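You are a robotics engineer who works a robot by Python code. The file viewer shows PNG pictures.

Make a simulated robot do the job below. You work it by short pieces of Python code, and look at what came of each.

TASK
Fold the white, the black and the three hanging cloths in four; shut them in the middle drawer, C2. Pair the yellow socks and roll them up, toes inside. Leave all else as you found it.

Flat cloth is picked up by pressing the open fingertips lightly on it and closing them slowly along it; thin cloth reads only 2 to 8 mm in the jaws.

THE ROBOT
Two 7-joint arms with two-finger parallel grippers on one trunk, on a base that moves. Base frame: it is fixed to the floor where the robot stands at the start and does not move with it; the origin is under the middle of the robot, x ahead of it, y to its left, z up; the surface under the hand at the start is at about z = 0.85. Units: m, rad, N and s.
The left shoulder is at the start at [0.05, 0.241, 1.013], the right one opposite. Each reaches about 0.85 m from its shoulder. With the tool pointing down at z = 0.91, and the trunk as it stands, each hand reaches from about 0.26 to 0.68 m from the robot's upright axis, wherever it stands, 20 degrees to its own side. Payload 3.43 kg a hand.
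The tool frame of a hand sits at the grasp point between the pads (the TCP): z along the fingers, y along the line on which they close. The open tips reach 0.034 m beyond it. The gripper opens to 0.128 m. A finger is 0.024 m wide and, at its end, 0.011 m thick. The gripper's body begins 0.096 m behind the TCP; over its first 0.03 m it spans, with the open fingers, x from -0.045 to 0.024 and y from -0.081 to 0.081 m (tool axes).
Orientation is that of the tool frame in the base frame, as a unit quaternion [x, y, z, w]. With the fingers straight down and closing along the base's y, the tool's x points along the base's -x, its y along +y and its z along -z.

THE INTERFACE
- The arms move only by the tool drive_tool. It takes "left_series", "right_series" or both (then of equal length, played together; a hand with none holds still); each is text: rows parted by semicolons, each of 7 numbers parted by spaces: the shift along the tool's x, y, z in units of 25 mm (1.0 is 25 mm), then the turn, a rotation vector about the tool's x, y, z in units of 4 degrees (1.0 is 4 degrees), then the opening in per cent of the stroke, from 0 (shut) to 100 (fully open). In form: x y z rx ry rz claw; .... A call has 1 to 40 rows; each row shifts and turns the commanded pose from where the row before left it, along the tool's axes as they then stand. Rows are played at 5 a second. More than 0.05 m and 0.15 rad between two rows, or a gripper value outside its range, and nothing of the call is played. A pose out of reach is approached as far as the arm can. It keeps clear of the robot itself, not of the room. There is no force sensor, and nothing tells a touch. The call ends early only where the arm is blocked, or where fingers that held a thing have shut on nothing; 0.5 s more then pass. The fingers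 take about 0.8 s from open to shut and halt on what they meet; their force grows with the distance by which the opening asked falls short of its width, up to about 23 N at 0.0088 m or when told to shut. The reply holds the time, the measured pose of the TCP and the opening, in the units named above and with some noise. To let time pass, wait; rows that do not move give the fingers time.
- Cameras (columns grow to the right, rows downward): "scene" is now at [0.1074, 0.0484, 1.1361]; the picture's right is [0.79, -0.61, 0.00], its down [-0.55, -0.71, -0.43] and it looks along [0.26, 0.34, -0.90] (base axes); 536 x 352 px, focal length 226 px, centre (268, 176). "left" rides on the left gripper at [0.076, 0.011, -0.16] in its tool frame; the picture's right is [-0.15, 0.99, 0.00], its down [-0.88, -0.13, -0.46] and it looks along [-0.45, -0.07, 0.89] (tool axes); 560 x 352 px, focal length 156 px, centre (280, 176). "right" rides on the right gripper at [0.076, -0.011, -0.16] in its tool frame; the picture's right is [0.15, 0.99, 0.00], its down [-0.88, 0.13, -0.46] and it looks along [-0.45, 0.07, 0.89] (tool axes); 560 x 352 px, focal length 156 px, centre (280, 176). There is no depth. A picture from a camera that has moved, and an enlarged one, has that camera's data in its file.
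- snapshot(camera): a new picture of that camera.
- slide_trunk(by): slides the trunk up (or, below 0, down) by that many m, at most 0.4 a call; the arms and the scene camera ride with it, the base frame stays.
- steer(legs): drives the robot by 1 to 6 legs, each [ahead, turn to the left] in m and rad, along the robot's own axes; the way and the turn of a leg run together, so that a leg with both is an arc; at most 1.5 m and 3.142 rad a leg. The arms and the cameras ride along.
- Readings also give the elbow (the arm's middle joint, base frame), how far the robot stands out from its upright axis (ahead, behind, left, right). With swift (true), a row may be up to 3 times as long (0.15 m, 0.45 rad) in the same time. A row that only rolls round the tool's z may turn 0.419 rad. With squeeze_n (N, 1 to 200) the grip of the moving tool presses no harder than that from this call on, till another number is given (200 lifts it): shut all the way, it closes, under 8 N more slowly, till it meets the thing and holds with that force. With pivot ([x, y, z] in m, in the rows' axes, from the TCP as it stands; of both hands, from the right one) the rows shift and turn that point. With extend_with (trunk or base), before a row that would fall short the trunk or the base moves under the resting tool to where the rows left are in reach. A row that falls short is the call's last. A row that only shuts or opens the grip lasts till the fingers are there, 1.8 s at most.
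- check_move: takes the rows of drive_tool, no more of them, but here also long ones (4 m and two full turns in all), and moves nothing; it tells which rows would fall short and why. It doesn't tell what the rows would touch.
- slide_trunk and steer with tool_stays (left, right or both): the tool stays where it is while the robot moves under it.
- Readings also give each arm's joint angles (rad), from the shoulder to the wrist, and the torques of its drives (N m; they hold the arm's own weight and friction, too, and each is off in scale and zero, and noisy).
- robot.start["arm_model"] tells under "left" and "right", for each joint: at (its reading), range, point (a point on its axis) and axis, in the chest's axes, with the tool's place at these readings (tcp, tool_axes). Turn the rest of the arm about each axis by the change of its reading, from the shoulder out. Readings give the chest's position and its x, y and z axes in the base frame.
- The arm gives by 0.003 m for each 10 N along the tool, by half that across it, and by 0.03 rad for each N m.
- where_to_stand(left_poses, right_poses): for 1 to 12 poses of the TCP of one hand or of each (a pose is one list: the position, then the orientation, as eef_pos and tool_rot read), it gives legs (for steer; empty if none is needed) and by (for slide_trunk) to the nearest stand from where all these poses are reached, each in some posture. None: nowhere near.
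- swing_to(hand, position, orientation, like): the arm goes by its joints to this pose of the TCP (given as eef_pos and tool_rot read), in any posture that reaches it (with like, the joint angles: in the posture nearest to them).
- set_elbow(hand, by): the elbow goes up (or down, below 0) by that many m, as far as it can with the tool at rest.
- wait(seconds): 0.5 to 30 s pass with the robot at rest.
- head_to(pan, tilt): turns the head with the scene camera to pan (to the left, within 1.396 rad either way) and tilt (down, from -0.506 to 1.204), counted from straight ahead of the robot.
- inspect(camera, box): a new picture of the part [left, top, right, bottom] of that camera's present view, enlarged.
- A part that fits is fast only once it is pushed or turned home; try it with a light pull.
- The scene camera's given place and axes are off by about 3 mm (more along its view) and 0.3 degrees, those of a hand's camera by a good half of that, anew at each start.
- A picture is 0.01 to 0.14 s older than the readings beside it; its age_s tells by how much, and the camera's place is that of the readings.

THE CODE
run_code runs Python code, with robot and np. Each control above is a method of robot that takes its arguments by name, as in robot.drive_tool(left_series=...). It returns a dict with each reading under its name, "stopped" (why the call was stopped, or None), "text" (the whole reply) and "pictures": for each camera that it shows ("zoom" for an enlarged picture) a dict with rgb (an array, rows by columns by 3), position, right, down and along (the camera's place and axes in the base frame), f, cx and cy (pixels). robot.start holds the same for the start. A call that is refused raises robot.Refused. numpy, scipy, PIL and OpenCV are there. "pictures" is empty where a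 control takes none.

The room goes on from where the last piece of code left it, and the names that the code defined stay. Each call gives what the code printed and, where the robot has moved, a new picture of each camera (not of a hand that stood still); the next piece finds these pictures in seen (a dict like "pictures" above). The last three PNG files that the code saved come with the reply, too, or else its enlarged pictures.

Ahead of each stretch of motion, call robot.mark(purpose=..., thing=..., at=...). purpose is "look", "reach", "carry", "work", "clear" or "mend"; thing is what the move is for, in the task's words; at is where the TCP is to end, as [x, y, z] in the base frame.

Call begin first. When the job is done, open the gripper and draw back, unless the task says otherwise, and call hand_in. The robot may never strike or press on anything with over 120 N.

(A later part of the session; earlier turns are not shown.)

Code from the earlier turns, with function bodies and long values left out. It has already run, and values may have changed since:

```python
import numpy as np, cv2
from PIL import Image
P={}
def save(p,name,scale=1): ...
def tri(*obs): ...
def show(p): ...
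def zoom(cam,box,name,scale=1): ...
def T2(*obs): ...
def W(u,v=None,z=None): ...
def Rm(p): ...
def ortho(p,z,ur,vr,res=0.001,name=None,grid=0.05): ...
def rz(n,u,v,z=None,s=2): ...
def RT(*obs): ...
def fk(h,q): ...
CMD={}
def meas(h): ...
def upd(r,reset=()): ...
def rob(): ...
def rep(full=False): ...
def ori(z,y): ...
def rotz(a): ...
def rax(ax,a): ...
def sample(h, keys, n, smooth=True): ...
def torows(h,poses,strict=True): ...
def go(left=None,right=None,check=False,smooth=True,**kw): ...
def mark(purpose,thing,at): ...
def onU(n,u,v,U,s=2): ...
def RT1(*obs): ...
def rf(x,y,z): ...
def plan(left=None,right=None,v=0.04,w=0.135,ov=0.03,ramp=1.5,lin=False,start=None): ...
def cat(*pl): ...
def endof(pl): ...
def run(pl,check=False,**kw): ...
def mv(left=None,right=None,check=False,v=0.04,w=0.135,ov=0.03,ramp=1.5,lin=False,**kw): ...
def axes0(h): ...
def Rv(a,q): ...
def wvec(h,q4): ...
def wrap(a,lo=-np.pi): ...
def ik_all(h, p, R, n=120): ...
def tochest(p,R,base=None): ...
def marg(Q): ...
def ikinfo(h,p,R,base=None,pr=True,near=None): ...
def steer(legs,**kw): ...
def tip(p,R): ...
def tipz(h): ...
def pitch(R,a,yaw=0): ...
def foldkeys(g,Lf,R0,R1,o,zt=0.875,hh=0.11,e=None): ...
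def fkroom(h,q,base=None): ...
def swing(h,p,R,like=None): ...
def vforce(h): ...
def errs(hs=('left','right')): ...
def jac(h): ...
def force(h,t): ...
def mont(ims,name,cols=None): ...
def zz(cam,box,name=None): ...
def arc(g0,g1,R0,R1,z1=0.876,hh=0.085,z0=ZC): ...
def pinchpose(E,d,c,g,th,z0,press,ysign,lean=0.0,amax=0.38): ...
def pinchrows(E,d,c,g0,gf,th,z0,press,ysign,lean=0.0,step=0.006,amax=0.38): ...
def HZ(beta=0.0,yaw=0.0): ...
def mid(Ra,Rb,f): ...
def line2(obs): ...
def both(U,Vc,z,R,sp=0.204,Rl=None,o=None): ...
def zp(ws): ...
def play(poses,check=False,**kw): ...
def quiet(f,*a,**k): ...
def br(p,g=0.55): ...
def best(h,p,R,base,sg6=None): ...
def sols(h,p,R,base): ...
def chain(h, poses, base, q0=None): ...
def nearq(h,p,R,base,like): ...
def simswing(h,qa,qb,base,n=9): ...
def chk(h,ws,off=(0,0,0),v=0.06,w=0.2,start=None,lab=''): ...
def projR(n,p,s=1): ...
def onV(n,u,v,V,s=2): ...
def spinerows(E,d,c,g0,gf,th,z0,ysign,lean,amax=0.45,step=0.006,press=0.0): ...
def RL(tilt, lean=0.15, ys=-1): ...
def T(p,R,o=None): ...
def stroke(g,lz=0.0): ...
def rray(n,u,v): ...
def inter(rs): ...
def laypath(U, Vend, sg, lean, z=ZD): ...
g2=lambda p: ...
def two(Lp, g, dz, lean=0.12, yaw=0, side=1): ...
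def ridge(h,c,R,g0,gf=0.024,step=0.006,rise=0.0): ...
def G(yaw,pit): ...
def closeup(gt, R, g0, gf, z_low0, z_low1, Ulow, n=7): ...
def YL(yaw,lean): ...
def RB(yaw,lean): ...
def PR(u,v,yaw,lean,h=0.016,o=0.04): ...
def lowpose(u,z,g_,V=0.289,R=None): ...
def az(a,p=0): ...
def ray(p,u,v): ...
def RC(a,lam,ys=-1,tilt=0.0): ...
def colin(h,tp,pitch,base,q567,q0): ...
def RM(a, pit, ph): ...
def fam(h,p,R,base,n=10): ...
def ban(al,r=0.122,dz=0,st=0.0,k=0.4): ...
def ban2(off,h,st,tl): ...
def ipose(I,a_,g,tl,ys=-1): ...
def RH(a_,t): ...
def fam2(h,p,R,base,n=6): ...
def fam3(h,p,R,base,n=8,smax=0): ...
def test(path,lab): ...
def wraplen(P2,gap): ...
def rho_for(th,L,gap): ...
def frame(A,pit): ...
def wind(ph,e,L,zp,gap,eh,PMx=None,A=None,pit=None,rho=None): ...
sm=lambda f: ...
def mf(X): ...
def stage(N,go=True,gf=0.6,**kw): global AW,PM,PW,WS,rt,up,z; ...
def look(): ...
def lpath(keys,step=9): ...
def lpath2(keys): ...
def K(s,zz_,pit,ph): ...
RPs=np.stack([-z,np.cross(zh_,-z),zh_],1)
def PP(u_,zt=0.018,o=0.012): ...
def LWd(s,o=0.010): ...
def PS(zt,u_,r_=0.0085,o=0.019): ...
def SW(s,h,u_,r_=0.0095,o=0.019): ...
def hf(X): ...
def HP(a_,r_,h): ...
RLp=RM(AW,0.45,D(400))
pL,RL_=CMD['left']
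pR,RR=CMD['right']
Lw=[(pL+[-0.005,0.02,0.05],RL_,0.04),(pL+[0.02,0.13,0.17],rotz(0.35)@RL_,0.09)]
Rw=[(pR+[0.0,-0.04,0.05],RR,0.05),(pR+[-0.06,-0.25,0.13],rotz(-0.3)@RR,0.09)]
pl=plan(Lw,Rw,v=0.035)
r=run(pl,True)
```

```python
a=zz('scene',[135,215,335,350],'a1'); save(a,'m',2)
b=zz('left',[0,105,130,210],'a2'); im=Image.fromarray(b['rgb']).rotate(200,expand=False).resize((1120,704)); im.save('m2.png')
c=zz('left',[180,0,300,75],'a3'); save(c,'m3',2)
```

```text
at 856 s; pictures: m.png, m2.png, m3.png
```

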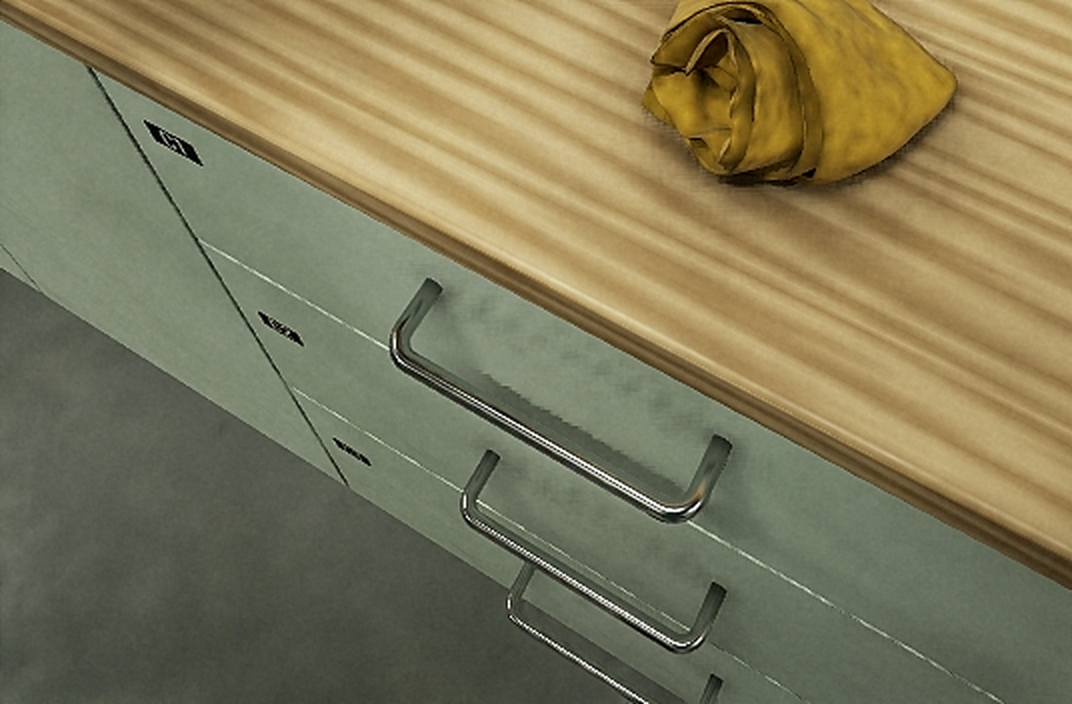

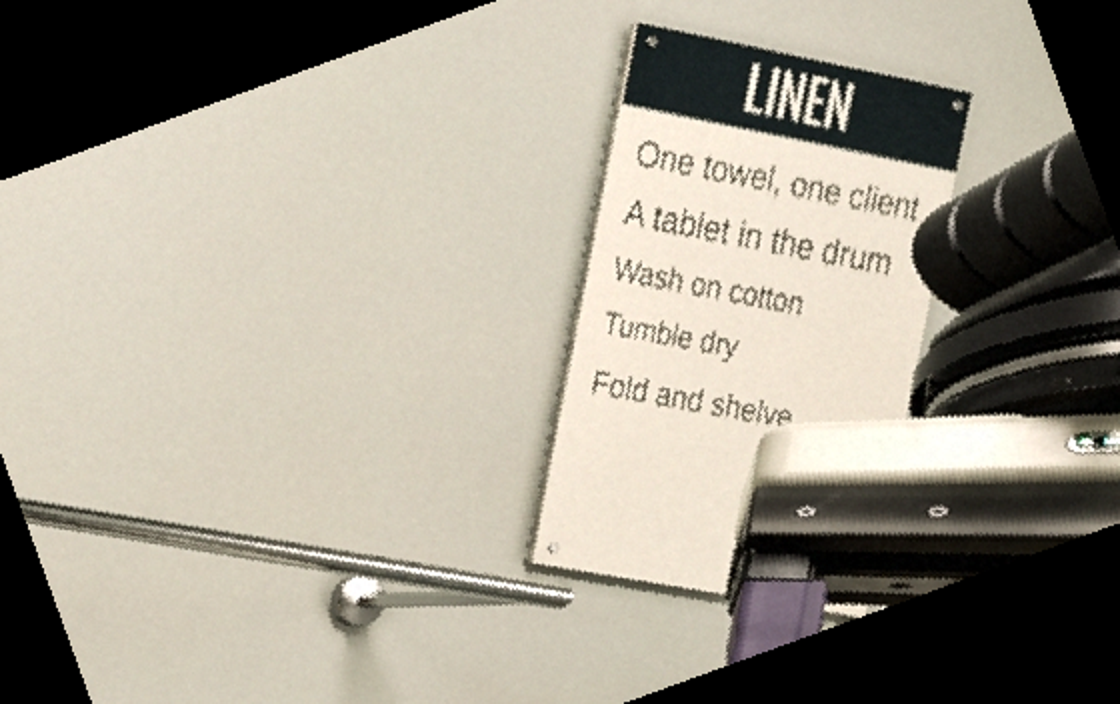

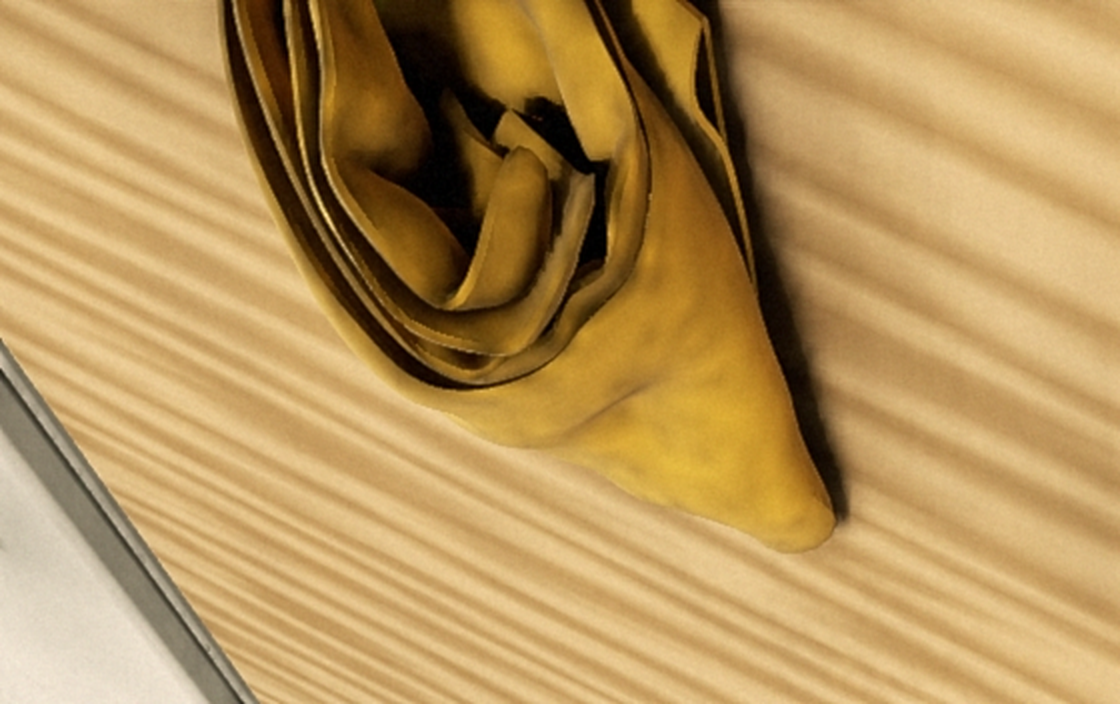

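Request:
hand_in()

```text
Handed in.
```

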